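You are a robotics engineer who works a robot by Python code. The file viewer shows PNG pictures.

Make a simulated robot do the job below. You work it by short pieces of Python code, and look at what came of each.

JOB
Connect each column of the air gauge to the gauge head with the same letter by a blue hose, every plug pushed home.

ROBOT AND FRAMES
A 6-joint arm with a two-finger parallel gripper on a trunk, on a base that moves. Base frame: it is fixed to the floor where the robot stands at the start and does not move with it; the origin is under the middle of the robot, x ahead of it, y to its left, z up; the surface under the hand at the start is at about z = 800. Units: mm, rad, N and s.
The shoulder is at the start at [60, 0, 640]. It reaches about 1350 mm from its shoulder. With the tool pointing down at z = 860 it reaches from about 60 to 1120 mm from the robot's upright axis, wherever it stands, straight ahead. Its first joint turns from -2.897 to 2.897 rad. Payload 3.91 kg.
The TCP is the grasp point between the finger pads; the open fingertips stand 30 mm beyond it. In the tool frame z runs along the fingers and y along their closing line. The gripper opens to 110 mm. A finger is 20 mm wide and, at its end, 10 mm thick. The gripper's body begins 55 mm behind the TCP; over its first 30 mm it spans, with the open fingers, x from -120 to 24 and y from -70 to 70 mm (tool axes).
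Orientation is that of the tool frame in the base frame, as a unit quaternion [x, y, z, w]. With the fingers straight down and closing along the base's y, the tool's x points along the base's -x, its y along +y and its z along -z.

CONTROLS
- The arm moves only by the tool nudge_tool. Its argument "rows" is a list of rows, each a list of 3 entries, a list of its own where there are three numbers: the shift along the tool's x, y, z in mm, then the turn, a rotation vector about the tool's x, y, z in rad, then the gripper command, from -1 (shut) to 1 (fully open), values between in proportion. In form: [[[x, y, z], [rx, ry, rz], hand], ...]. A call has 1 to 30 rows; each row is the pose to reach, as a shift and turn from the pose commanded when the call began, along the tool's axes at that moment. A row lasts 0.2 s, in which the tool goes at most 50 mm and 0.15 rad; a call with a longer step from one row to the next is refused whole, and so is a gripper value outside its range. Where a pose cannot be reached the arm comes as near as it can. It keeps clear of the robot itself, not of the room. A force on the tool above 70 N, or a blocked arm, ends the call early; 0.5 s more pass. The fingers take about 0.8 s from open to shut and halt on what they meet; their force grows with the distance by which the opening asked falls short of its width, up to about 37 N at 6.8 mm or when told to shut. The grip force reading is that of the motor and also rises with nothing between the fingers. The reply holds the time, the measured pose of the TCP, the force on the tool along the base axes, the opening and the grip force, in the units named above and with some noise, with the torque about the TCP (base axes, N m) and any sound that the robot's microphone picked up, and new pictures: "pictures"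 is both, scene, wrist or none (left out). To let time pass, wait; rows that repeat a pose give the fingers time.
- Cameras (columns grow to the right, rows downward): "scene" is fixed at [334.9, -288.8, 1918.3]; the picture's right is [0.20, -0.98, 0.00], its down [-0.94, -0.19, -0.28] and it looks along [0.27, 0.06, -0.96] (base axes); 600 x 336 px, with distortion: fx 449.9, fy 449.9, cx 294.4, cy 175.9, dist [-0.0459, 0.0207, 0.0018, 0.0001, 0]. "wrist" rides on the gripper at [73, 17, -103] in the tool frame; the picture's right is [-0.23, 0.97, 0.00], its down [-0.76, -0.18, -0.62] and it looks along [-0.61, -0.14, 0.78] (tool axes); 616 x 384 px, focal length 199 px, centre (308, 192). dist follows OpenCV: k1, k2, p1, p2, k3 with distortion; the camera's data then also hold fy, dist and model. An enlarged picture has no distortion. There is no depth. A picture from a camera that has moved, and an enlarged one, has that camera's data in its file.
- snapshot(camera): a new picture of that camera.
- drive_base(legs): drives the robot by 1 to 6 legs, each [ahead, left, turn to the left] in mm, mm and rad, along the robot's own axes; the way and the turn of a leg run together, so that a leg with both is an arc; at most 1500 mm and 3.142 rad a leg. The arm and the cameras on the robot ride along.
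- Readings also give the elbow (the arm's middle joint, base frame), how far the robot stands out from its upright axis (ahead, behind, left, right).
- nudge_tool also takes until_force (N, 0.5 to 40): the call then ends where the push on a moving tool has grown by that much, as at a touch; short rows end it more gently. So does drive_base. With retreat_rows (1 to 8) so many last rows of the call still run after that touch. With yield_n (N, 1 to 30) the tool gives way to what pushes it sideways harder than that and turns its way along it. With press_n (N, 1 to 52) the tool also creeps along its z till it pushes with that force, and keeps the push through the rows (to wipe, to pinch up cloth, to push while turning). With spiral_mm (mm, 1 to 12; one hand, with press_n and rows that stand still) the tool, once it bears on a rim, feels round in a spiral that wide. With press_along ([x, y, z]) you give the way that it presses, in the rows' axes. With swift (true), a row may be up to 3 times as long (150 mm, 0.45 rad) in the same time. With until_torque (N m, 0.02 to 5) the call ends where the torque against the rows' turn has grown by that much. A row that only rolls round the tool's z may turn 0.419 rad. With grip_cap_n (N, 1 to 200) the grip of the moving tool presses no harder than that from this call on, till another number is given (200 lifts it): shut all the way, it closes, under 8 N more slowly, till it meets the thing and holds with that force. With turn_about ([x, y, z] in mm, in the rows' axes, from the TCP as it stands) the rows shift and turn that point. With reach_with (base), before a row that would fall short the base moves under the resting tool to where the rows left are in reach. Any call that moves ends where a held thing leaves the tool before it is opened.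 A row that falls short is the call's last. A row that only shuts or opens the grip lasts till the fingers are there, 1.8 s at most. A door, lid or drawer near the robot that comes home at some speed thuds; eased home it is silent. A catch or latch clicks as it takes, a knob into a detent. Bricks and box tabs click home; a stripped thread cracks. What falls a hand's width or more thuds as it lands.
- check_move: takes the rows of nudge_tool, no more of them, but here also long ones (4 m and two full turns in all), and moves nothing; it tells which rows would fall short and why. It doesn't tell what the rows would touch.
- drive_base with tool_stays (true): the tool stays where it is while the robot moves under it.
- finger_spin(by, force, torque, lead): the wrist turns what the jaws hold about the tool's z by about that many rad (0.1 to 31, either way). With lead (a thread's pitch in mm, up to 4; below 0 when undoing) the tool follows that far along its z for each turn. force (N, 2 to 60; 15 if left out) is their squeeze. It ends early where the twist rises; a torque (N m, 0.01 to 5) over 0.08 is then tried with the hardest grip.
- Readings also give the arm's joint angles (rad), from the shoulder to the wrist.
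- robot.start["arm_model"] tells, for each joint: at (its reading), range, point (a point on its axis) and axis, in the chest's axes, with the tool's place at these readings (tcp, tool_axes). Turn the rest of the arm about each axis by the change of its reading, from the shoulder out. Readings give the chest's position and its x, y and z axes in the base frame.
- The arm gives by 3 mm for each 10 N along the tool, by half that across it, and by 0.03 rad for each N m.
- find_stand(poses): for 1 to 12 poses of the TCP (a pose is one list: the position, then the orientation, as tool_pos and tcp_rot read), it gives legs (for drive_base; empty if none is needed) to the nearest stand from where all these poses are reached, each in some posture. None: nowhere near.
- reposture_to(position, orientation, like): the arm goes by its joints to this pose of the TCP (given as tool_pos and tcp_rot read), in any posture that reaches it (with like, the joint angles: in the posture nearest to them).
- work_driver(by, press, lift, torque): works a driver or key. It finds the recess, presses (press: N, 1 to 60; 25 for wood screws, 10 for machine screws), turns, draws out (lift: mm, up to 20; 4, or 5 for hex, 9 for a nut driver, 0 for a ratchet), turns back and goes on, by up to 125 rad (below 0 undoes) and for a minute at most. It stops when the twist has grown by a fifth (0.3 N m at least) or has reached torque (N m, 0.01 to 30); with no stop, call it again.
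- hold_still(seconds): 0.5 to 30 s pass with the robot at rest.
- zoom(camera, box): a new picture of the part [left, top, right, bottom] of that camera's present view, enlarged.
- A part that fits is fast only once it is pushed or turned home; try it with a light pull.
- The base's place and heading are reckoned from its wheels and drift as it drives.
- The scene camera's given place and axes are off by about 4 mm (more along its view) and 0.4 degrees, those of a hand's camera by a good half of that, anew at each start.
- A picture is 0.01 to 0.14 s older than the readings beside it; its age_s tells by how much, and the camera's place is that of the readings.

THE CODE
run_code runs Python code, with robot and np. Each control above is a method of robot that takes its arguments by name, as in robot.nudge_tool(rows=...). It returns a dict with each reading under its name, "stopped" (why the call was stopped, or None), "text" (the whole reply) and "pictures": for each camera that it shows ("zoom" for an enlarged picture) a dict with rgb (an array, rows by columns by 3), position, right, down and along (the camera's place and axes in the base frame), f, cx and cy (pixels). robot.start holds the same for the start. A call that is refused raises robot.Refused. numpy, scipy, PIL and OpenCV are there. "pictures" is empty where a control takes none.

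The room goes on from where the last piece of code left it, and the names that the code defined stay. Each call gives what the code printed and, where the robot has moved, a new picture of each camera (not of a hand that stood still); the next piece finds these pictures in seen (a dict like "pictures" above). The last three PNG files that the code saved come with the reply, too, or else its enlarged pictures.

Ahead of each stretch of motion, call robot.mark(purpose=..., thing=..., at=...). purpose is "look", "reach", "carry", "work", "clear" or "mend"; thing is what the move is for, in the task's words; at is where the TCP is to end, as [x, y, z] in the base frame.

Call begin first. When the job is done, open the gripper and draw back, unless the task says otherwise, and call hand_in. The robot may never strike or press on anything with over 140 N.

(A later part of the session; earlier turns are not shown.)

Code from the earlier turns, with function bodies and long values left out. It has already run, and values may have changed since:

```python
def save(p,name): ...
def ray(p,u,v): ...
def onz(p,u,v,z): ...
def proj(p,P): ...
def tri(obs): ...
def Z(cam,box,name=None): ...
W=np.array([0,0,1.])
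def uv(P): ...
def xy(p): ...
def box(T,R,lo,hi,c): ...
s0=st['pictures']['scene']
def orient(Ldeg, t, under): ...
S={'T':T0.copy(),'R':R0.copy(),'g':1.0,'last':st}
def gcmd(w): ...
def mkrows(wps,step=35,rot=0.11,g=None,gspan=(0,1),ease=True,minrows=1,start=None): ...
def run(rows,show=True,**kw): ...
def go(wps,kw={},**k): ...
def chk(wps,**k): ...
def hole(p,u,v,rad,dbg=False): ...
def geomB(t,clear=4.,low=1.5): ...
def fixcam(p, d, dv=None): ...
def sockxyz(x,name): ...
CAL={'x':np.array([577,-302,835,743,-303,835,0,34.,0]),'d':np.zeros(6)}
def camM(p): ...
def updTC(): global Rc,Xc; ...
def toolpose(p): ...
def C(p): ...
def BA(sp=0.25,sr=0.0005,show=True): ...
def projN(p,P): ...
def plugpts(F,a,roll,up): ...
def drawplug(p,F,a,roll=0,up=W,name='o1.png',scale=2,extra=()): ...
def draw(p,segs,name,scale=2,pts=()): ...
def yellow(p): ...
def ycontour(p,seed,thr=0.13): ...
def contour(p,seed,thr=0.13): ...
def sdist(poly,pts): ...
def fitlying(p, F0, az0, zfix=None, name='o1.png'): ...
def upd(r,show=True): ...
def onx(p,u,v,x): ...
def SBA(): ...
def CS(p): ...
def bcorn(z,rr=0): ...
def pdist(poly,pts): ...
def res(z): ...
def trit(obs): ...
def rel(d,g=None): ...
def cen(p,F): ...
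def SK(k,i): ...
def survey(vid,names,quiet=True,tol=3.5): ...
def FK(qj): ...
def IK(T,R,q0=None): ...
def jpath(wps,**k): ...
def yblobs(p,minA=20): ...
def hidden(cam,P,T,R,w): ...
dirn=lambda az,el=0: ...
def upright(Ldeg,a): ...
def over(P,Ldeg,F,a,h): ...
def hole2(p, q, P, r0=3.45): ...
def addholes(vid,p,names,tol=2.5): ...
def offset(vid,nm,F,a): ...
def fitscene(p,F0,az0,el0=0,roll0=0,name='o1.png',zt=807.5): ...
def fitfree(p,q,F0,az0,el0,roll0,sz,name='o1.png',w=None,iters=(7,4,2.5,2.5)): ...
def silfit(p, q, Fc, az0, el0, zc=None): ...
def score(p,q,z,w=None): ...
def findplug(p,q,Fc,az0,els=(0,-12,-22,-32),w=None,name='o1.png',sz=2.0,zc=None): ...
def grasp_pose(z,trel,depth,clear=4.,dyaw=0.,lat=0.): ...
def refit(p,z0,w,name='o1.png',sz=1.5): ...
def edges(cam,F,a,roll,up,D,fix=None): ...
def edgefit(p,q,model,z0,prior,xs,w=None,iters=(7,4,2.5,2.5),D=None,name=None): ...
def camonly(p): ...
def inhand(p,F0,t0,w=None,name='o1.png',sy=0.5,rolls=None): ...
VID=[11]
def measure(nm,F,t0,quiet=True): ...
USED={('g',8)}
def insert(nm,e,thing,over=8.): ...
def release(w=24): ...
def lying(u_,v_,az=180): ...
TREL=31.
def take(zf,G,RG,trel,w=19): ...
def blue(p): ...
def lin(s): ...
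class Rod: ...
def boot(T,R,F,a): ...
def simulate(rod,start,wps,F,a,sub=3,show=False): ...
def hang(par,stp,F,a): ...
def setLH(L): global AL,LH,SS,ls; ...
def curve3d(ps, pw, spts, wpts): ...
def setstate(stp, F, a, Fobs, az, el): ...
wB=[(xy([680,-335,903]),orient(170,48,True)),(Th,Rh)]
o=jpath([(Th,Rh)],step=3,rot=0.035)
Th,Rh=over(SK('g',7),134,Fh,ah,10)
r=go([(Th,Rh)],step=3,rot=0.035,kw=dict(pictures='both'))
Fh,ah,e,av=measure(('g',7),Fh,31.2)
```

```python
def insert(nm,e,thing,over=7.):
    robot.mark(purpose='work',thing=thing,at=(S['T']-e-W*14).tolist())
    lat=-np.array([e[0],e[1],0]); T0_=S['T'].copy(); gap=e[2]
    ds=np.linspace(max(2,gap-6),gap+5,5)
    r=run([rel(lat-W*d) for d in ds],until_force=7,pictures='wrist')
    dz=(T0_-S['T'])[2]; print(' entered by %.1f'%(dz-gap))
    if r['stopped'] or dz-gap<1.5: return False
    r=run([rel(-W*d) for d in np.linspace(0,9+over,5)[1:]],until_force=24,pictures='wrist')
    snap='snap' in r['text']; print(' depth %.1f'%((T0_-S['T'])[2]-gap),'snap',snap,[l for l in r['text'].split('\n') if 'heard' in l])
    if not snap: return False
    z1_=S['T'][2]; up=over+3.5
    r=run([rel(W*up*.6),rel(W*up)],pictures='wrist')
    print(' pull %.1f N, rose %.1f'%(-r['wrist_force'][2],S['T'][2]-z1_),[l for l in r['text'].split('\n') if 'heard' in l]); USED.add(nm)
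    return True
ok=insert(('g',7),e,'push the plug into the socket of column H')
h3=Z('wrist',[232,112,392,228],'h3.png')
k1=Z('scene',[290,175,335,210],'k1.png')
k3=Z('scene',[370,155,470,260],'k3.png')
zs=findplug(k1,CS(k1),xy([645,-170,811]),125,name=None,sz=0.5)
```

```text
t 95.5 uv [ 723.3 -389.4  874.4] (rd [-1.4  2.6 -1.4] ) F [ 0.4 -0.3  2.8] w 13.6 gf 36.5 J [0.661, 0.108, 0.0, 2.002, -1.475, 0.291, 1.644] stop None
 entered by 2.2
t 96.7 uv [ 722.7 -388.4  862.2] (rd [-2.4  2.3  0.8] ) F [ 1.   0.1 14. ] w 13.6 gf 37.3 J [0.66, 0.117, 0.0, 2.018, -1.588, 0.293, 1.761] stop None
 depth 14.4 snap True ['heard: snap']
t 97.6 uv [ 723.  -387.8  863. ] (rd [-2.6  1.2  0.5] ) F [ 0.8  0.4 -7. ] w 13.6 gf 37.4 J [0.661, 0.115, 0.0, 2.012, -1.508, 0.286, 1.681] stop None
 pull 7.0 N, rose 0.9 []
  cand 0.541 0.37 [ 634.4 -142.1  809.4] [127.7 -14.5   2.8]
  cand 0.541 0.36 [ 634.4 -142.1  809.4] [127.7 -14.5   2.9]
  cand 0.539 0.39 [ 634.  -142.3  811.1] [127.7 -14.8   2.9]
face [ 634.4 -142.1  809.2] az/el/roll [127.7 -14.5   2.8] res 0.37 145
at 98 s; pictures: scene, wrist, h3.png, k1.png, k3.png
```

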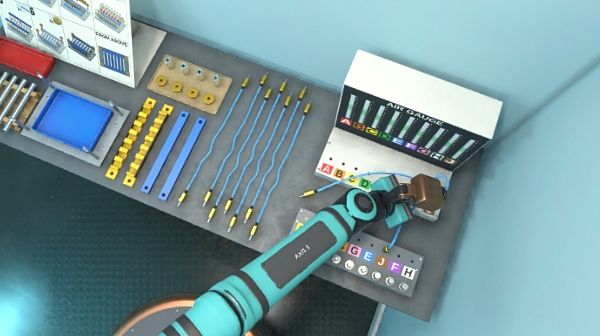

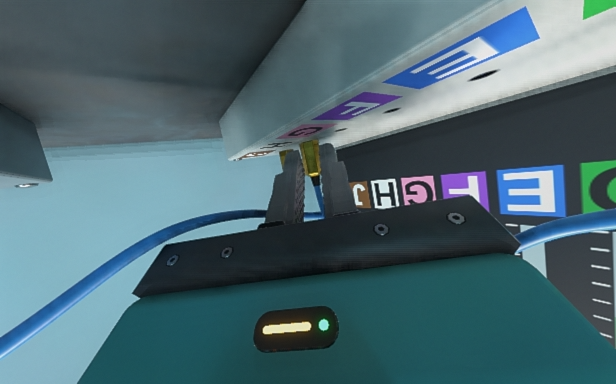

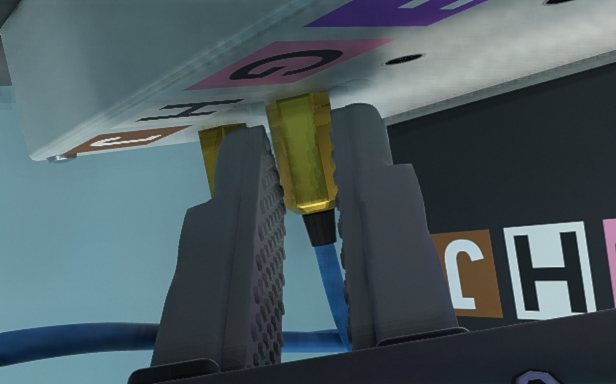

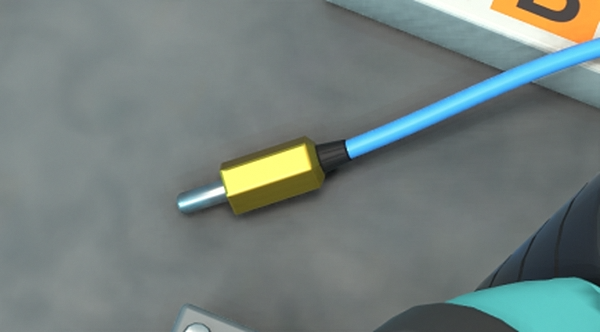

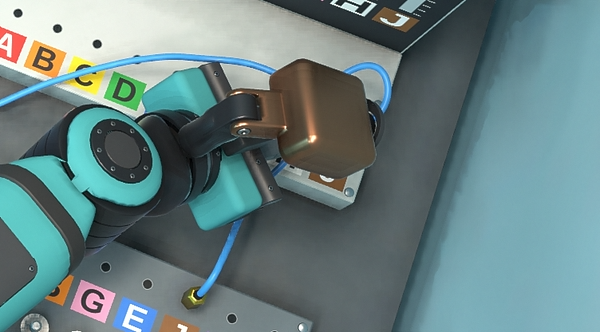

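```python
TR2=27.
G,RG,Ft=grasp_pose(zs,TR2,6.5,clear=3.5); print(uv(G),'housing',uv(G+RG@[-125,0,-53]),'tip low',[uv(G+RG@[x,0,30])[2].round(1) for x in(-10,10)])
release()
T,R=S['T'].copy(),S['R'].copy(); Lh=dirn(np.radians(138))
robot.mark(purpose='reach',thing='free plug of the hose of column H',at=G.tolist())
wp=[(T+Lh*30+W*8,R),(xy([655,-305,900]),orient(134,42,True)),(G+xy([0,-35,62]),orient(130,0,True)),(G+W*32,RG)]
jpath(wp,step=25,rot=0.12)
r=go(wp,step=25,rot=0.12,g=gcmd(22),kw=dict(pictures='both'))
k2=Z('wrist',[252,106,372,181],'k2.png')
k3=Z('scene',[300,130,470,270],'k3.png')
zf=refit(k2,zs,22)
```

```text
[ 646.1 -157.2  839.7] housing [ 727.8 -262.7  864.4] tip low [np.float64(808.3), np.float64(812.6)]
n 14 min [ 0.51 -0.03  1.8  -1.51  0.3   0.54] max [0.65 0.13 2.06 0.12 1.39 1.7 ] maxstep [0.02 0.04 0.04 0.37 0.13 0.36]
t 101.9 uv [ 643.7 -157.3  870.2] (rd [ 1.6 -1.5  0.6] ) F [-0.2 -0.5 -0.3] w 22.6 gf 0.1 J [0.518, 0.115, 0.0, 1.817, 0.122, 1.389, 0.557] stop None
  rows 14 err [-2.4 -0.1 -1.5] mrad [-2.4 -1.1 -1.4]
face [ 633.3 -140.2  805.7] az/el/roll [128.1 -15.1  -0.7] res 0.31 132
at 102 s; pictures: scene, wrist, k2.png, k3.png, o1.png
```

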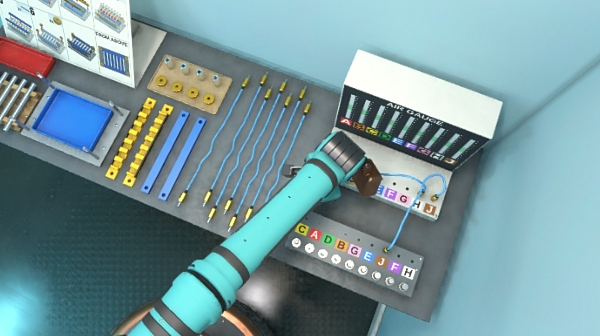

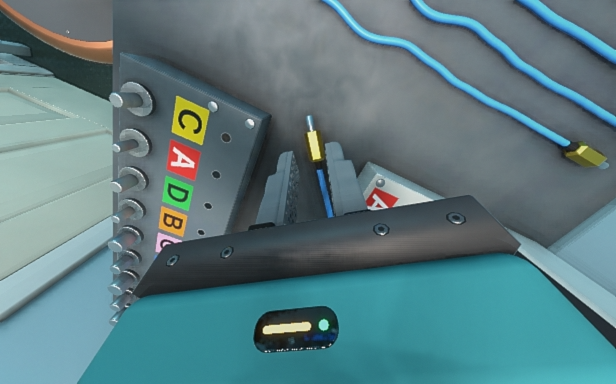

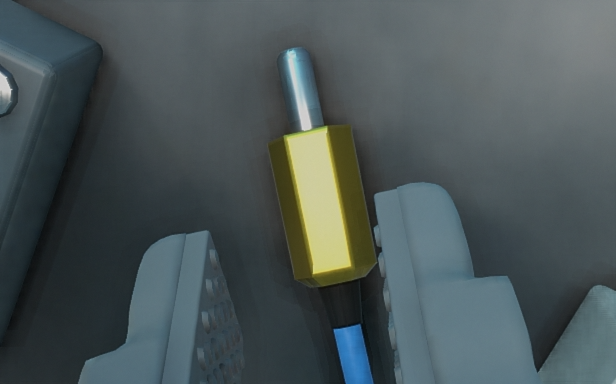

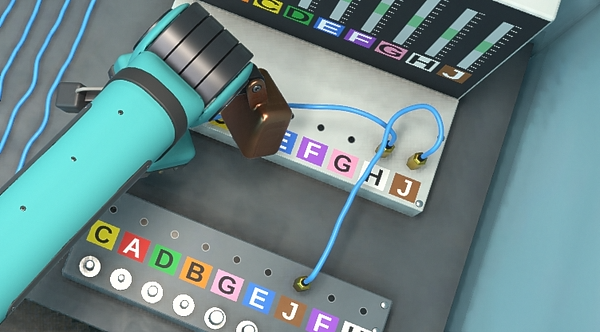

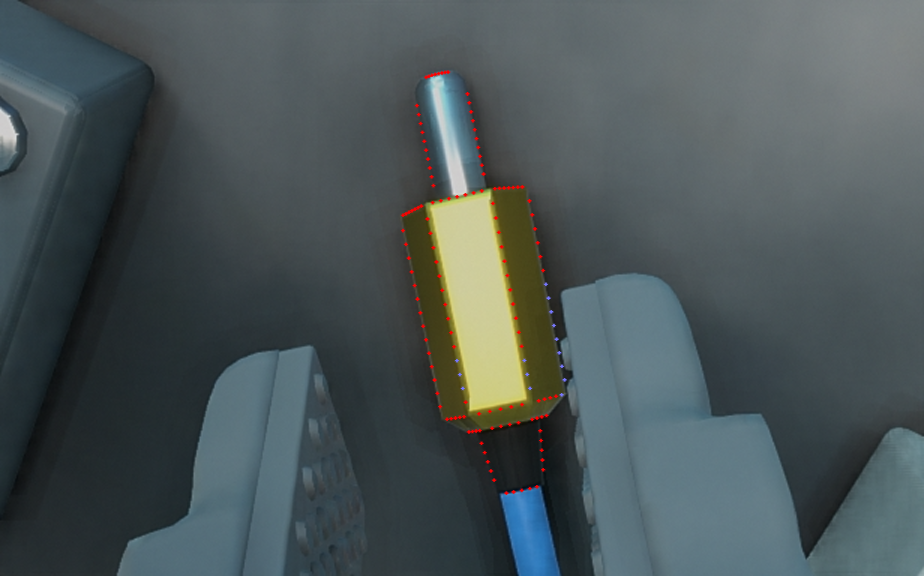

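```python
G,RG,Ft=grasp_pose(zf,TR2,6.0,clear=3.5); print('to go',uv(G-S['T']))
res_=take(zf,G,RG,TR2,w=None)
```

```text
to go [  1.1   2.4 -33.4]
t 103.7 uv [ 646.2 -156.1  837.1] (rd [ 0.5 -0.3  0.7] ) F [-0.6 -0.4  0.4] w 22.6 gf 0.1 J [0.511, 0.133, 0.0, 1.857, 0.117, 1.325, 0.552] stop None
face [ 634.  -141.3  806. ] az/el/roll [127.5 -15.7  -3. ] res 0.33 141
 before closing: F [12.4 -0.3 34.4] trel 27.5 clear 4.1 depth 6.5
t 104.2 uv [ 646.  -156.1  836.8] (rd [ 0.6 -0.3  0.8] ) F [-0.2  0.6  0.8] w 13.3 gf 37.5 J [0.511, 0.133, 0.0, 1.859, 0.117, 1.325, 0.55] stop None
F [12.53 -0.26 33.99] pitch/yaw/roll [27.54 -0.4  -0.15] clear 4.1 depth 6.9 tip [24.94 -0.36 40.47] spread [0.01 0.02 0.02] res 0.16 97
at 104 s; pictures: scene, wrist, o2.png, o1.png
```

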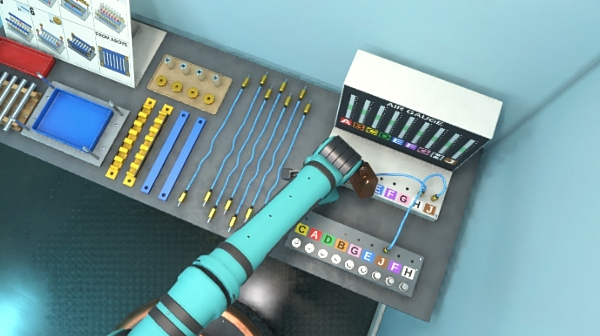

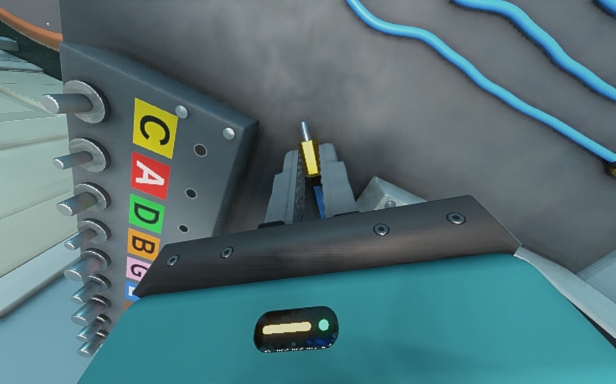

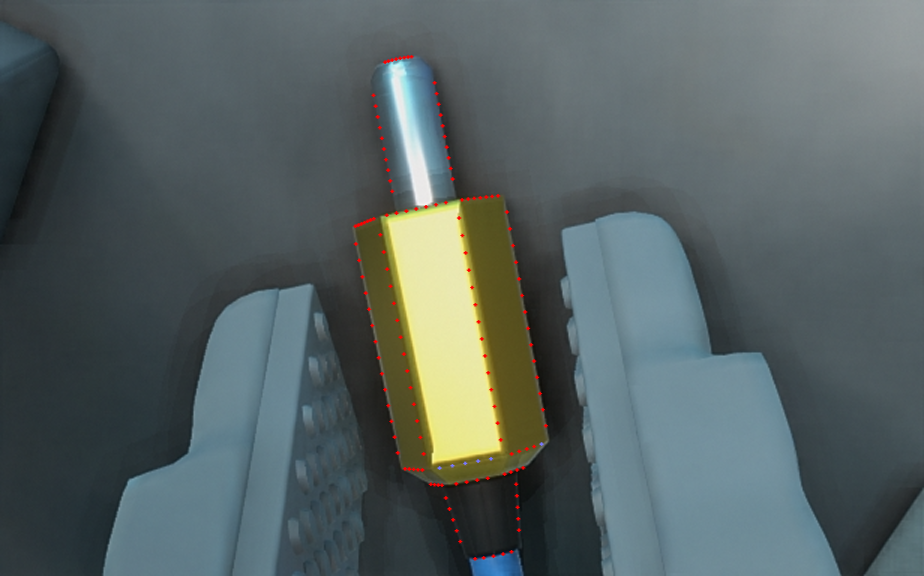

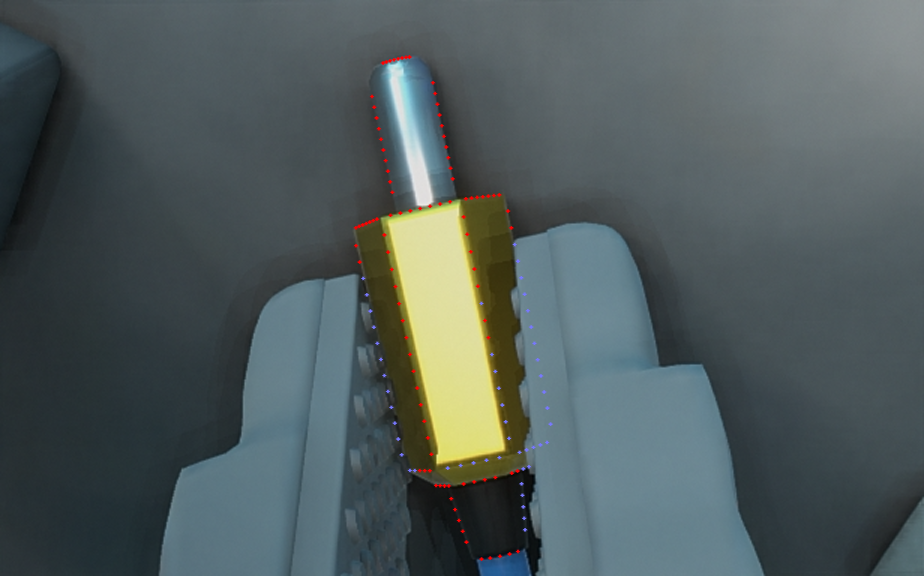

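```python
Fh,ah,zh=res_
Th,Rh=over(SK('h',8),180,Fh,ah,9); print(uv(Th))
robot.mark(purpose='carry',thing='free plug of hose H to head H',at=Th.tolist())
T,R=S['T'].copy(),S['R'].copy()
wp=[(T+xy([-2,-5,40]),R),(xy([590,-265,945]),orient(150,28,True)),(xy([545,-385,965]),orient(174,55,True)),(Th+xy([-1,0,30]),Rh),(Th,Rh)]
jpath(wp,step=25,rot=0.12)
r=go(wp,step=25,rot=0.12,kw=dict(pictures='both')); print([l for l in r['text'].split('\n') if 'reach' in l])
k3=Z('scene',[350,150,470,290],'k3.png')
Fh,ah,e,av=measure(('h',8),Fh,27.5)
```

```text
[ 551.5 -441.3  884.8]
n 21 min [ 0.51 -0.18  1.8  -0.07  0.59 -1.9 ] max [1.16 0.14 2.1  1.4  1.4  0.56] maxstep [0.08 0.05 0.04 0.25 0.13 0.33]
t 108.9 uv [ 554.5 -441.2  884. ] (rd [-0.7 -0.4  0.6] ) F [-0.5 -0.6  0.3] w 13.3 gf 37.4 J [1.166, 0.024, 0.0, 2.107, 1.41, 0.845, -1.916] stop None
  rows 21 err [ 2.9  0.1 -0.8] mrad [ 1.8 -7.7  2.1]
[]
holes 2
dv [-0.35 -0.89 -0.04] [('h', 4), ('h', 7)]
F [11.57 -0.33 35.6 ] pitch/yaw/roll [30.67 -0.46 -0.06] clear 4.2 depth 6.2 tip [23.61 -0.44 42.74] spread [1.37 0.25 2.12] res 0.31 104
tip-socket uv [ 5.51 -0.88  8.36] in L,y [-5.51 -0.82] axis [  3.57   0.04 -57.19]
at 109 s; pictures: scene, wrist, k3.png, o1.png
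```

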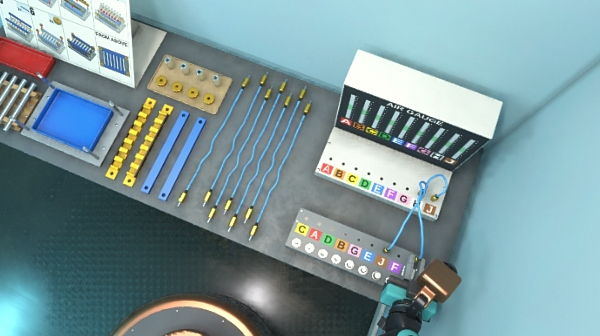

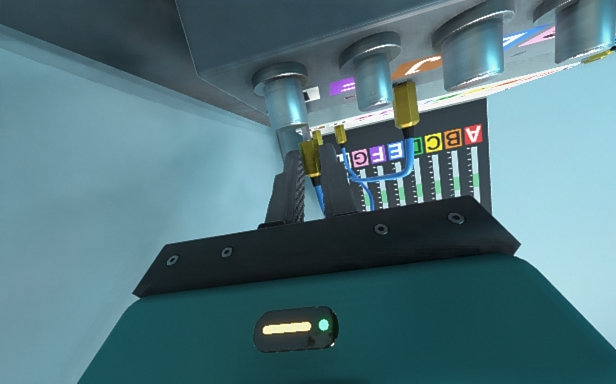

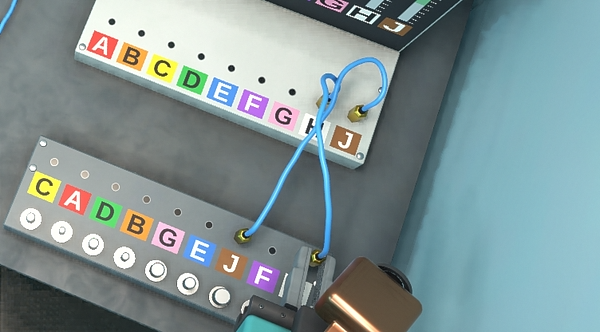

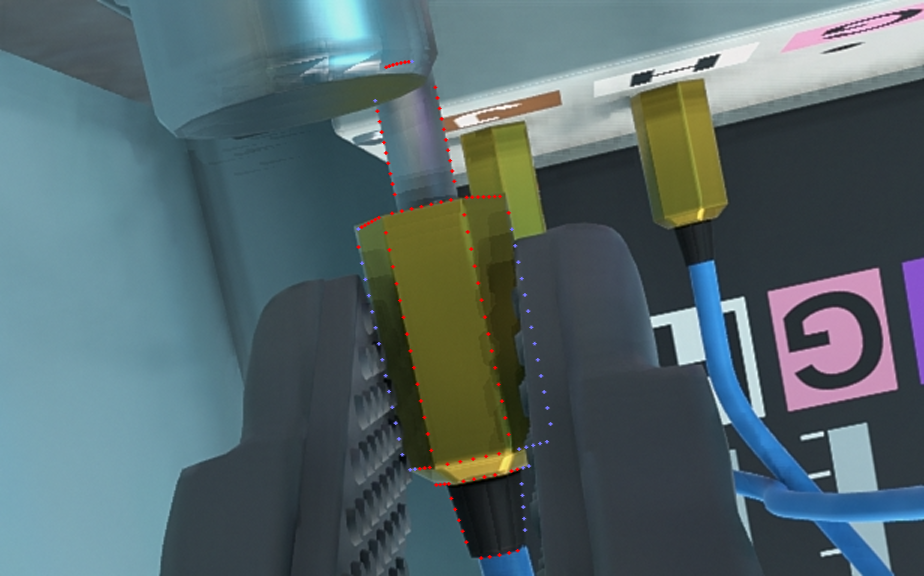

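```python
Fh,ah,zh=res_
e,av=offset(VID[0]-1,('h',8),Fh,ah)
def scenecheck(nm,e,name='k4.png'):
    P=sockxyz(CAL['x'],nm); c=proj(CS(s0),P+W*25)
    p=Z('scene',[c[0]-24,c[1]-15,c[0]+16,c[1]+15]); q=CS(p); segs=[]
    Fp=P+e+W*14; ring=lambda s,r:[Fp+W*s+r*dirn(t) for t in np.arange(25)*np.pi/12]
    for s,r_ in ((24,7.5),(26,3.7)):
        g=ring(s,r_); segs+=[(a,b,(255,0,0)) for a,b in zip(g[:-1],g[1:])]
    pts=[(SK(nm[0],i),(0,255,0)) for i in range(9) if abs(i-nm[1])<=2]
    draw(q,segs,name,scale=2,pts=pts)
scenecheck(('h',8),e)
```

```text
tip-socket uv [ 2.88 -0.8   8.22] in L,y [-2.88 -0.74] axis [  0.44   0.09 -57.3 ]
at 109 s; pictures: k4.png
```

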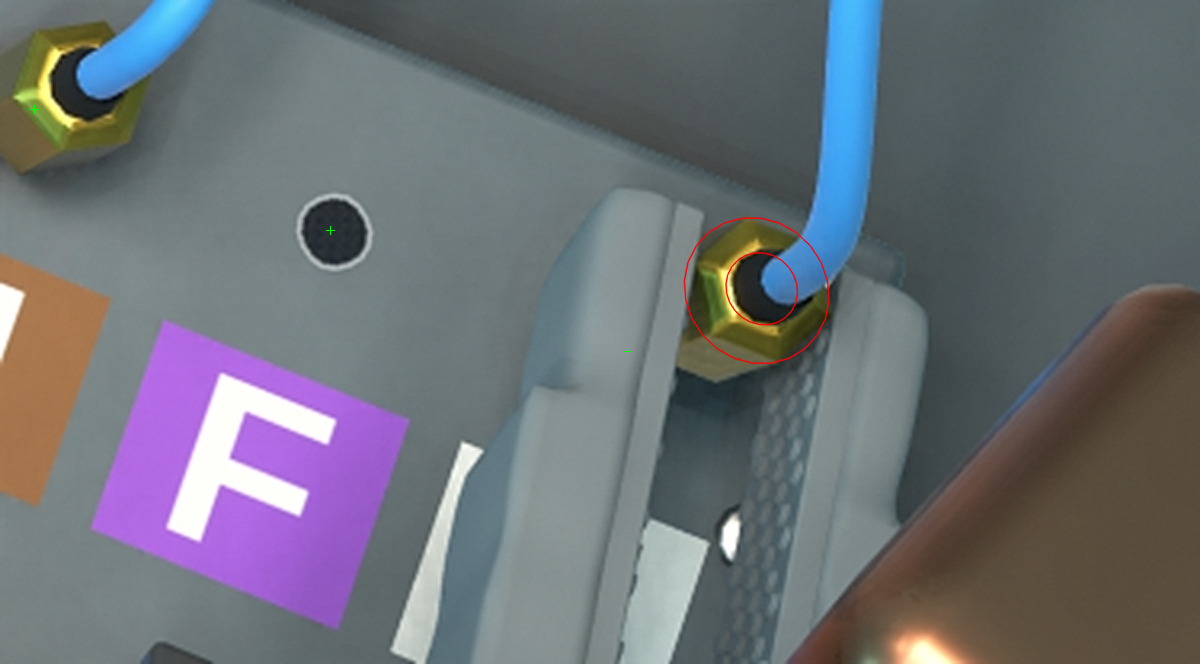

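```python
ok=insert(('h',8),e,'push the plug into the socket of head H')
k3=Z('scene',[350,150,470,290],'k3.png')
k5=Z('scene',[235,200,290,245],'k5.png')
zn=findplug(k5,CS(k5),xy([501,-58.7,807.5]),180,els=(0,),name=None,sz=0.3,zc=807.5)
```

```text
t 110.7 uv [ 552.7 -441.8  872.2] (rd [-1.3  0.2  0.3] ) F [ 3.1  1.5 -1.6] w 13.3 gf 37.8 J [1.169, 0.031, 0.0, 2.122, 1.429, 0.848, -1.946] stop stopped in row 5: the force on the tool changed by as much as was asked; the commanded pose now lies on the row's line, as far along as the tool got
 entered by 3.6
  cand 0.553 0.52 [489.5 -58.6 807.4] [179.8  -2.    1.4]
  cand 0.553 0.52 [489.5 -58.6 807.4] [179.8  -1.9   1.4]
  cand 0.552 0.50 [489.5 -58.6 807.4] [179.9  -0.9   1.3]
face [489.5 -58.6 807.3] az/el/roll [179.9  -0.9   1.3] res 0.50 141
at 111 s; pictures: scene, wrist, k3.png, k5.png
```

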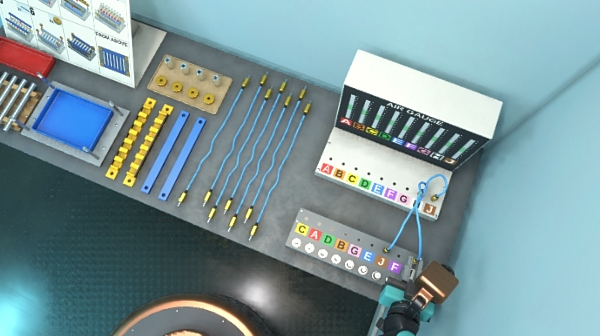

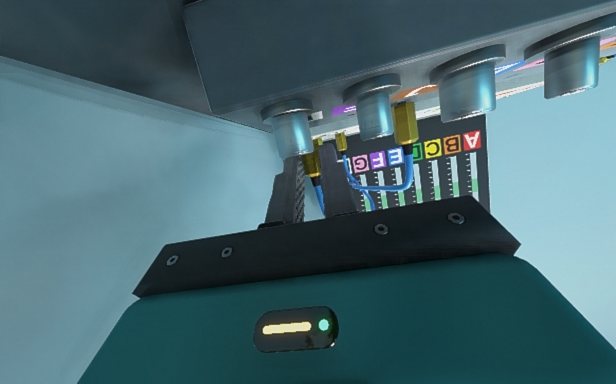

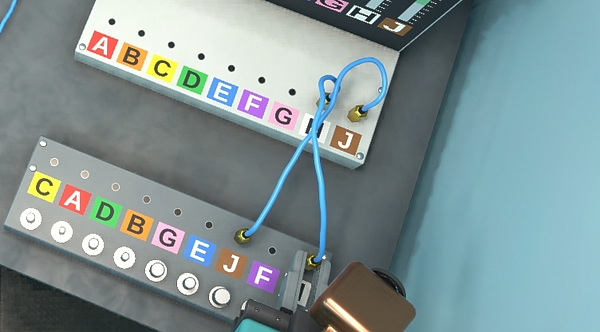

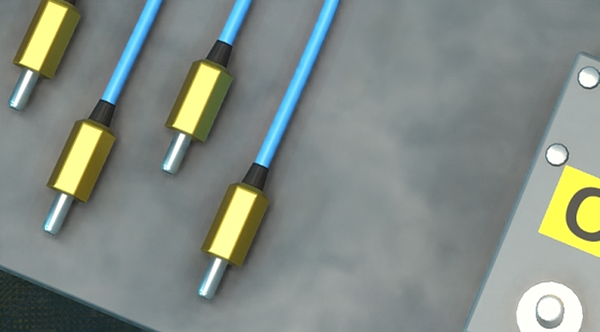

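```python
def push(nm,remain,over=7.):
    T0_=S['T'].copy(); Fl=np.array(S['last']['wrist_force'],float); Fl[2]=0; lat=Fl/4. if np.linalg.norm(Fl)>2 else np.zeros(3)
    pre=max(0,S['last']['wrist_force'][2])/2.
    r=run([rel(lat-W*d) for d in np.linspace(0,remain+over-pre,5)[1:]],until_force=24,pictures='wrist')
    snap='snap' in r['text']; print(' left %.1f'%(remain-(T0_-S['T'])[2]),'snap',snap,[l for l in r['text'].split('\n') if 'heard' in l])
    if not snap: return False
    z1_=S['T'][2]; up=min(12,max(0,r['wrist_force'][2])/2.1+3)
    r=run([rel(W*up*.6),rel(W*up)],pictures='wrist')
    print(' pull %.1f N, rose %.1f'%(-r['wrist_force'][2],S['T'][2]-z1_),[l for l in r['text'].split('\n') if 'heard' in l]); USED.add(nm)
    return True
def insert(nm,e,thing,over=7.):
    robot.mark(purpose='work',thing=thing,at=(S['T']-e-W*14).tolist())
    lat=-np.array([e[0],e[1],0]); T0_=S['T'].copy(); gap=e[2]
    r=run([rel(lat-W*d) for d in np.linspace(max(2,gap-6),gap+5,5)],until_force=10,pictures='wrist')
    dz=(T0_-S['T'])[2]; print(' entered by %.1f'%(dz-gap))
    if dz-gap<(2.5 if r['stopped'] else 1.5): return False
    return push(nm,14-(dz-gap),over)
ok=push(('h',8),10.4)
h3=Z('wrist',[232,105,440,235],'h3.png')
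```

```text
t 112.0 uv [ 551.5 -441.2  860.9] (rd [-1.9  0.9  0.6] ) F [ 2.4  0.9 13.8] w 13.3 gf 36.8 J [1.171, 0.044, 0.0, 2.138, 1.466, 0.85, -1.995] stop None
 left -0.8 snap True ['heard: snap']
t 112.9 uv [ 553.5 -441.6  863. ] (rd [-3.1 -0.2 -0.3] ) F [ 4.1 -1.5 -9.8] w 13.3 gf 37.1 J [1.168, 0.037, 0.0, 2.133, 1.435, 0.838, -1.962] stop None
 pull 9.8 N, rose 2.0 []
at 113 s; pictures: scene, wrist, h3.png
```

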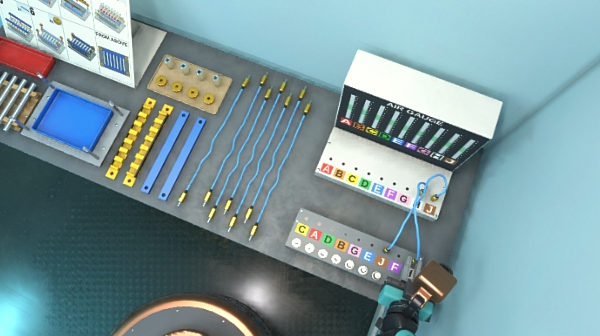

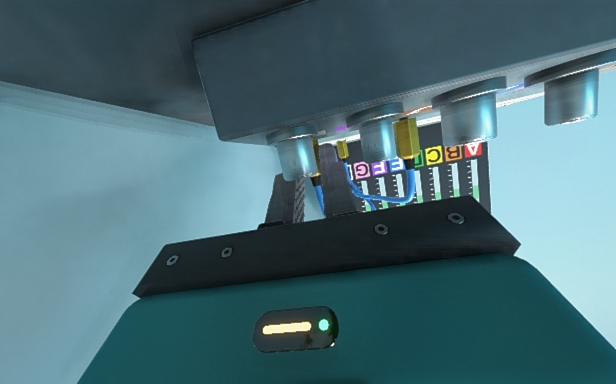

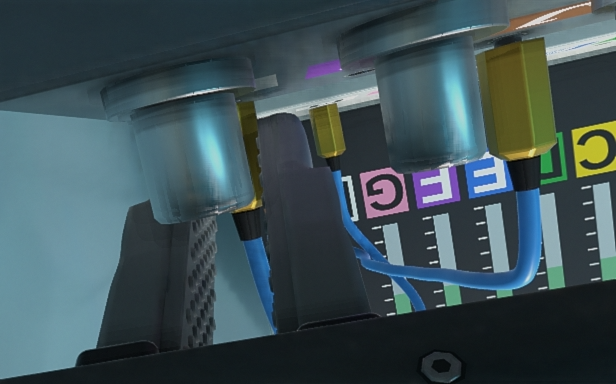

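```python
def push(nm,remain,over=7.):
    T0_=S['T'].copy(); Fl=np.array(S['last']['wrist_force'],float); Fl[2]=0; lat=Fl/3. if np.linalg.norm(Fl)>2 else np.zeros(3)
    pre=max(0,S['last']['wrist_force'][2])/2.
    r=run([rel(lat-W*d) for d in np.linspace(0,remain+over-pre,5)[1:]],until_force=24,pictures='wrist')
    snap='snap' in r['text']; print(' left %.1f'%(remain-(T0_-S['T'])[2]),'snap',snap,[l for l in r['text'].split('\n') if 'heard' in l])
    if not snap: return False
    z1_=S['T'][2]; up=min(12,(max(0,r['wrist_force'][2])+4.5)/(2.4 if nm[0]=='h' else 2.0))
    r=run([rel(W*up*.6),rel(W*up)],pictures='wrist')
    print(' pull %.1f N, rose %.1f'%(-r['wrist_force'][2],S['T'][2]-z1_),[l for l in r['text'].split('\n') if 'heard' in l]); USED.add(nm)
    return True
def trysim(stp,wps,F,a,pars=((42,.3,.3),(45,.3,.12),(36,.3,.6)),show=False):
    for par in pars:
        rod=Rod(*par).init(*boot(*stp,F,a)); simulate(rod,stp,wps,F,a,sub=2,show=show and par==pars[0]); print(par,rod.plug().round())
G,RG,Ft=grasp_pose(lying(489.5,-58.6),TREL,4.5,clear=3.5); a31=np.array([np.cos(np.radians(31)),0,np.sin(np.radians(31))])
Th,Rh=over(SK('g',6),134,Ft,a31,9)
wpG=[(G+xy([-3,-2,40]),RG),(xy([485,-68,965]),orient(3,12,False)),(xy([450,-90,1030]),orient(185,10,True)),(xy([490,-205,1000]),orient(210,10,True)),(xy([590,-285,950]),orient(225,14,True)),(xy([665,-310,915]),orient(190,34,True)),(Th+xy([-16,22,10]),orient(146,48,True)),(Th,Rh)]
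trysim((G,RG),wpG,Ft,a31,show=True)
def to_near(zn,thing):
    G,RG,Ft=grasp_pose(np.r_[zn[:4],0,0],TREL,4.5,clear=3.5)
    release(22); T,R=S['T'].copy(),S['R'].copy(); v0=uv(T)[1]; v1=uv(G)[1]
    robot.mark(purpose='reach',thing=thing,at=G.tolist())
    wp=[(T-R[:,2]*32+W*8,R),(xy([500,v0+.45*(v1-v0),935]),orient(180,22,True)),(G+xy([-2,-10,52]),orient(0,24,False)),(G+W*24,RG)]
    r=go(wp,step=32,rot=0.13,g=gcmd(22),kw=dict(pictures='both'))
    p=Z('wrist',[252,112,372,187],'k2.png'); return refit(p,np.r_[zn[:4],0,0],22.5,name=None)
zf=to_near(zn,'near plug of the third blue hose')
k3=Z('scene',[350,150,470,290],'k3.png')
```

```text
[520. -61. 856.] [851. -59. 808.   0.  -0.]
    [510. -64. 904.] [827. -59. 807.   1.  -2.]
    [497. -69. 952.] [792. -59. 807.   1. -17.]
    [ 475.  -82. 1005.] [727. -63. 809.   4. -29.]
    [ 477. -102. 1013.] [713. -66. 810.   9. -34.]
    [ 492. -148. 1001.] [713. -68. 808.  22. -23.]
    [ 509. -193.  985.] [715. -72. 807.  46. -18.]
    [ 536. -226.  967.] [718. -71. 807.  72. -17.]
    [ 575. -253.  949.] [718. -71. 807.  97. -17.]
    [ 611. -271.  934.] [718. -71. 807. 113. -16.]
    [ 643. -283.  923.] [718. -71. 807. 121. -13.]
    [ 672. -294.  915.] [717. -71. 807. 124. -14.]
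    [ 694. -308.  909.] [718. -71. 807. 123. -16.]
    [ 708. -320.  904.] [718. -71. 807. 118. -17.]
    [ 718. -331.  901.] [718. -71. 807. 113. -18.]
    [ 726. -343.  898.] [717. -71. 807. 105. -18.]
    [ 736. -361.  894.] [718. -76. 807.  97. -18.]
(42, 0.3, 0.3) [719. -88. 808.  95. -21.]
(45, 0.3, 0.12) [778. -89. 808.  82. -21.]
(36, 0.3, 0.6) [717. -75. 807.  95. -17.]
t 118.0 uv [513.2 -58.1 858.3] (rd [ 0.2  0.1 -1. ] ) F [-0.3  0.5  0.2] w 22.6 gf 0.2 J [0.319, 0.003, 0.0, 2.018, -0.065, 1.651, -0.108] stop None
  rows 18 err [-3.8  0.5  0.6] mrad [-1.9 -5.6 -1.8]
face [489.  -57.3 808.1] az/el/roll [180.1  -0.8  -3.6] res 0.29 135
at 118 s; pictures: scene, wrist, k2.png, k3.png
```

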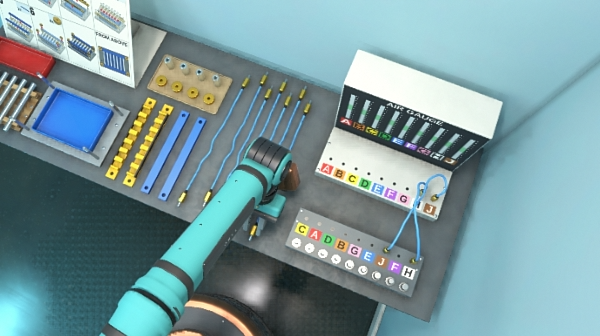

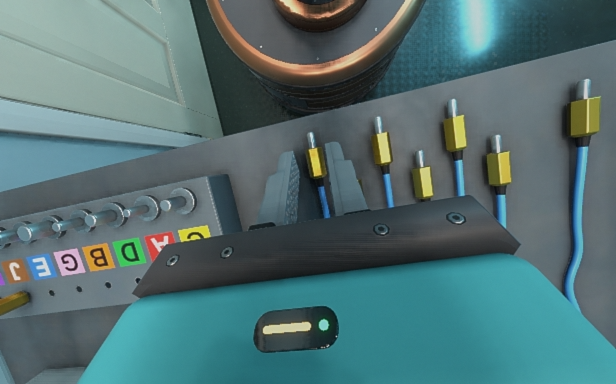

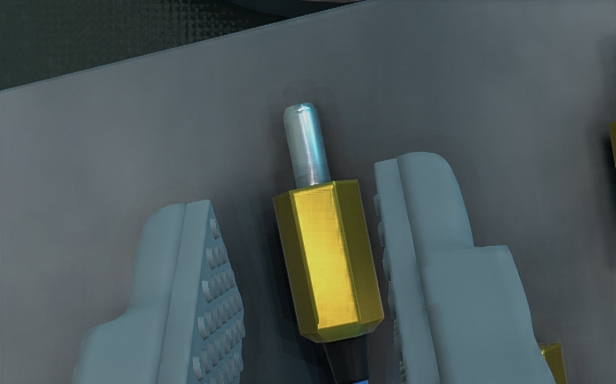

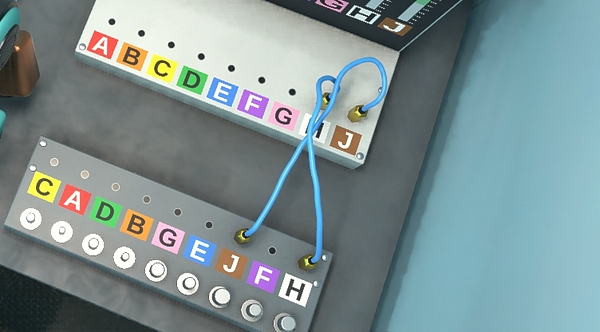

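```python
G,RG,Ft=grasp_pose(np.r_[zf[:4],0,0],TREL,4.3,clear=3.5); print('to go',uv(G-S['T']))
res_=take(zf,G,RG,TREL,w=None)
```

```text
to go [  3.3   0.8 -23.6]
t 119.5 uv [516.7 -57.5 834.3] (rd [ 0.5 -0.9 -1. ] ) F [ 0.2 -0.4 -0.8] w 22.6 gf 0.0 J [0.318, 0.03, 0.0, 2.037, -0.065, 1.618, -0.11] stop None
face [488.4 -57.5 807. ] az/el/roll [180.2  -0.    0.4] res 0.17 143
 before closing: F [ 9.8  0.  38.1] trel 31.6 clear 4.0 depth 3.4
t 120.1 uv [516.1 -59.1 834.9] (rd [ 1.4  0.5 -0.1] ) F [-0.4 -0.3  0.3] w 13.4 gf 36.8 J [0.319, 0.028, 0.0, 2.039, -0.063, 1.613, -0.113] stop None
F [10.13 -0.11 37.52] pitch/yaw/roll [31.49  0.4   1.71] clear 4.0 depth 4.1 tip [22.06 -0.01 44.84] spread [0.19 0.02 0.25] res 0.19 102
at 120 s; pictures: scene, wrist, o2.png, o1.png
```

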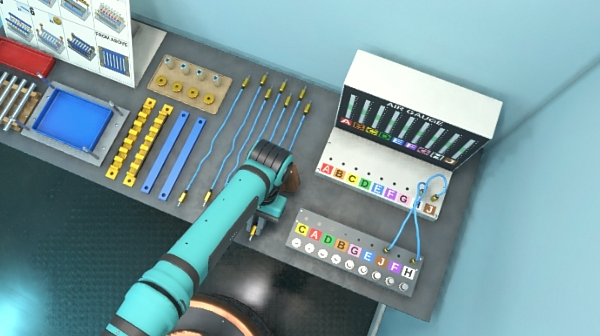

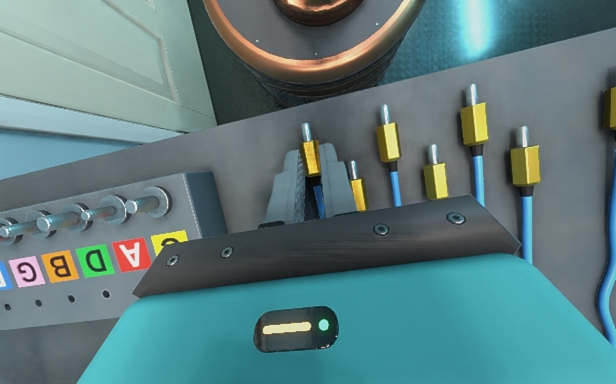

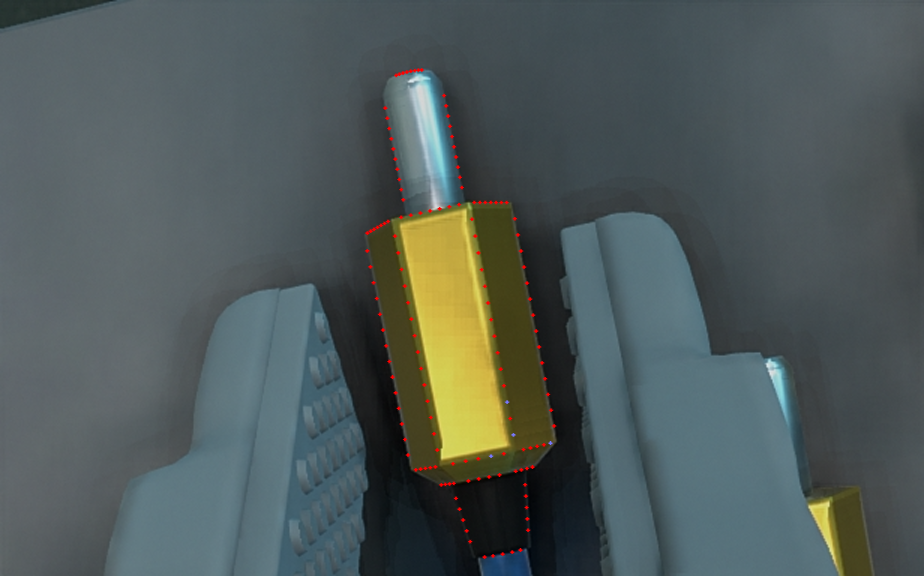

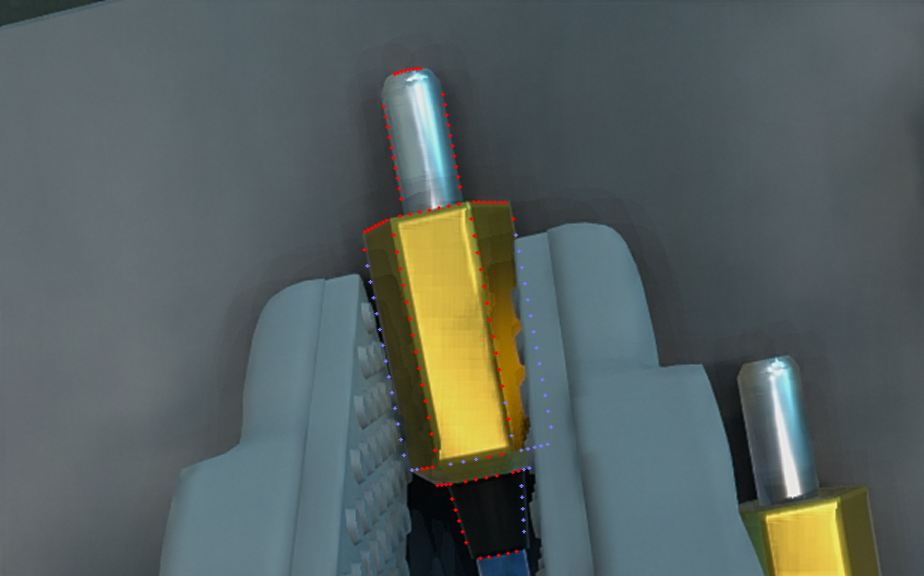

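```python
Fh,ah,zh=res_
Th,Rh=over(SK('g',6),134,Fh,ah,9)
T,R=S['T'].copy(),S['R'].copy()
robot.mark(purpose='carry',thing='third blue hose to column G',at=Th.tolist())
wp1=[(T+xy([-3,-2,40]),R),(xy([475,-66,965]),orient(3,12,False)),(xy([425,-88,1030]),orient(185,10,True)),(xy([475,-205,1000]),orient(210,10,True)),(xy([585,-290,950]),orient(222,14,True))]
wp2=[(xy([660,-312,915]),orient(188,33,True)),(Th+xy([-16,22,12]),orient(143,46,True)),(Th,Rh)]
trysim((T,R),wp1+wp2,Fh,ah)
r=go(wp1,step=28,rot=0.12,kw=dict(pictures='scene'))
k3=Z('scene',[265,120,465,270],'k3.png')
o=jpath(wp2,step=18,rot=0.12); chk(wp2,step=18,rot=0.12)
```

```text
(42, 0.3, 0.3) [697. -89. 808. 100. -21.]
(45, 0.3, 0.12) [765. -88. 808.  86. -21.]
(36, 0.3, 0.6) [694. -76. 807. 100. -17.]
t 124.6 uv [ 588.3 -291.   949.6] (rd [-0.6  0.4 -0.2] ) F [ 0.  -0.1  0.3] w 13.4 gf 37.3 J [0.792, 0.005, 0.0, 1.798, 0.239, 1.286, -1.395] stop None
  rows 20 err [ 3.3 -1.  -0.4] mrad [-4.9  3.9  0.7]
n 17 min [ 0.61  0.02  1.8  -1.39  0.32 -1.36] max [0.81 0.09 2.01 0.51 1.26 1.58] maxstep [0.03 0.02 0.02 0.4  0.08 0.43]
every row is in reach
at 125 s; pictures: scene, wrist, k3.png
```

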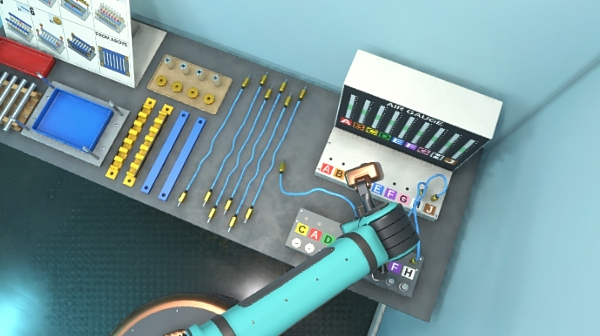

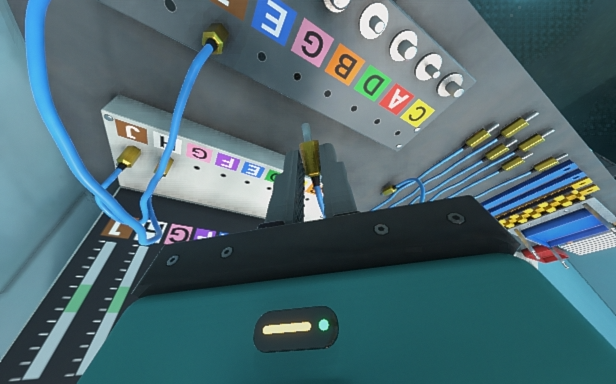

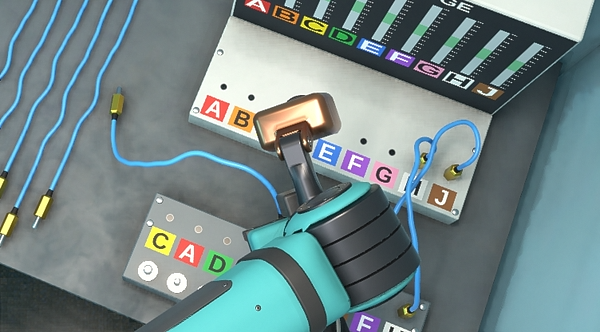

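```python
r=go(wp2,step=18,rot=0.12,kw=dict(pictures='both')); print([l for l in r['text'].split('\n') if 'reach' in l])
k3=Z('scene',[265,120,465,270],'k3.png')
Fh,ah,e,av=measure(('g',6),Fh,31.5)
```

```text
t 128.8 uv [ 722.8 -352.1  888.2] (rd [-1.   2.  -0.6] ) F [ 0.3 -0.4 -0.5] w 13.4 gf 36.6 J [0.607, 0.073, 0.0, 2.016, -1.391, 0.34, 1.587] stop None
  rows 17 err [0.3 1.3 1.7] mrad [0.4 0.5 1.5]
[]
holes 3
dv [-0.2  0.5 -0.2] [('g', 4), ('g', 5), ('g', 6)]
F [10.29 -0.12 37.5 ] pitch/yaw/roll [31.02  0.01  0.52] clear 4.1 depth 4.0 tip [22.29 -0.12 44.72] spread [0. 0. 0.] res 0.31 105
tip-socket uv [-0.06  1.95 10.42] in L,y [1.44 1.24] axis [ -0.64   0.05 -57.3 ]
at 129 s; pictures: scene, wrist, k3.png, o1.png
```

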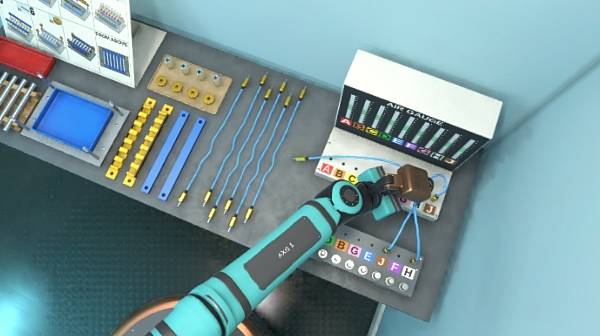

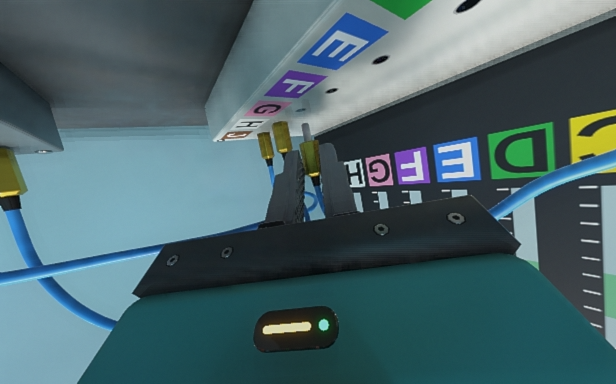

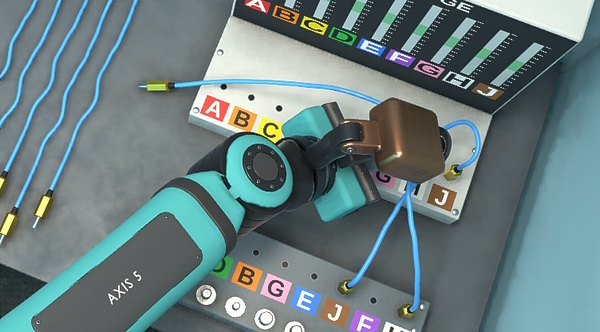

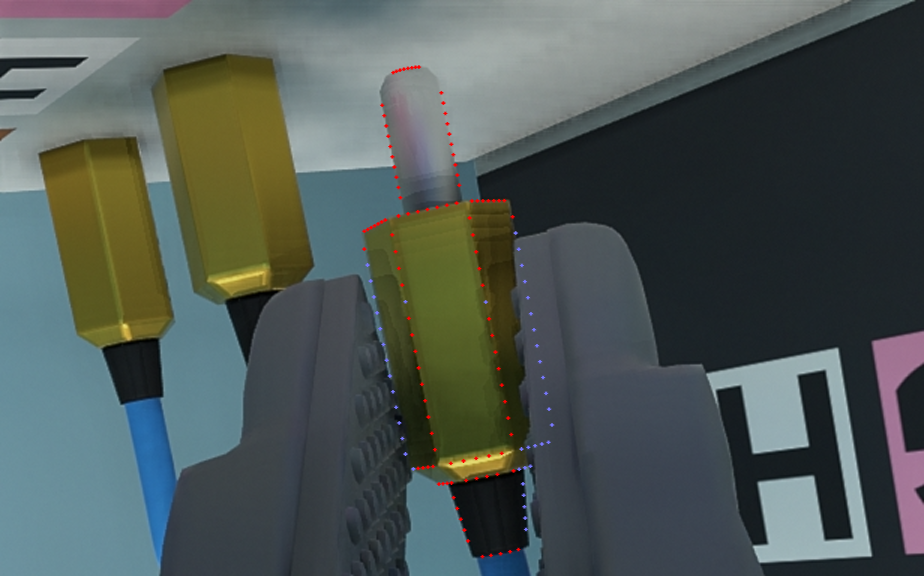

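```python
ok=insert(('g',6),e,'push the plug into the socket of column G')
h3=Z('wrist',[242,112,372,193],'h3.png')
def locate_free(c,az0):
    p=Z('scene',[c[0]-22,c[1]-16,c[0]+23,c[1]+16],'k1.png'); b=min(yblobs(p,300),key=lambda b:np.hypot(b[0][0]-300,b[0][1]-166))[0]
    return findplug(p,CS(p),onz(CS(p),*b,811),az0,name='o2.png',sz=0.5)
zs=locate_free((301,159),106)
```

```text
t 130.2 uv [ 722.8 -353.7  874. ] (rd [-1.7  1.2 -1.7] ) F [-1.5  0.1  2.9] w 13.4 gf 37.7 J [0.609, 0.086, 0.0, 2.032, -1.477, 0.337, 1.676] stop None
 entered by 3.8
t 131.4 uv [ 722.3 -353.7  863. ] (rd [-0.8  1.3  0.3] ) F [ 0.5  1.  17.7] w 13.4 gf 37.0 J [0.609, 0.096, 0.0, 2.047, -1.593, 0.335, 1.796] stop None
 left -0.8 snap True ['heard: snap']
t 132.1 uv [ 723.6 -354.2  863.3] (rd [-1.8  0.9 -0.2] ) F [-0.5  2.  -6.2] w 13.4 gf 36.8 J [0.611, 0.093, 0.0, 2.039, -1.491, 0.33, 1.693] stop None
 pull 6.2 N, rose 0.3 []
  cand 0.486 0.41 [715.2 -86.5 811. ] [105.2 -25.3  21.5]
  cand 0.486 0.41 [715.2 -86.5 811. ] [105.2 -25.3  21.5]
  cand 0.486 0.40 [730.3 -80.  760.2] [107.  -20.1 -36.7]
face [715.2 -86.5 810.9] az/el/roll [105.2 -25.3  21.5] res 0.40 145
at 132 s; pictures: scene, wrist, h3.png, k1.png, o2.png
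```

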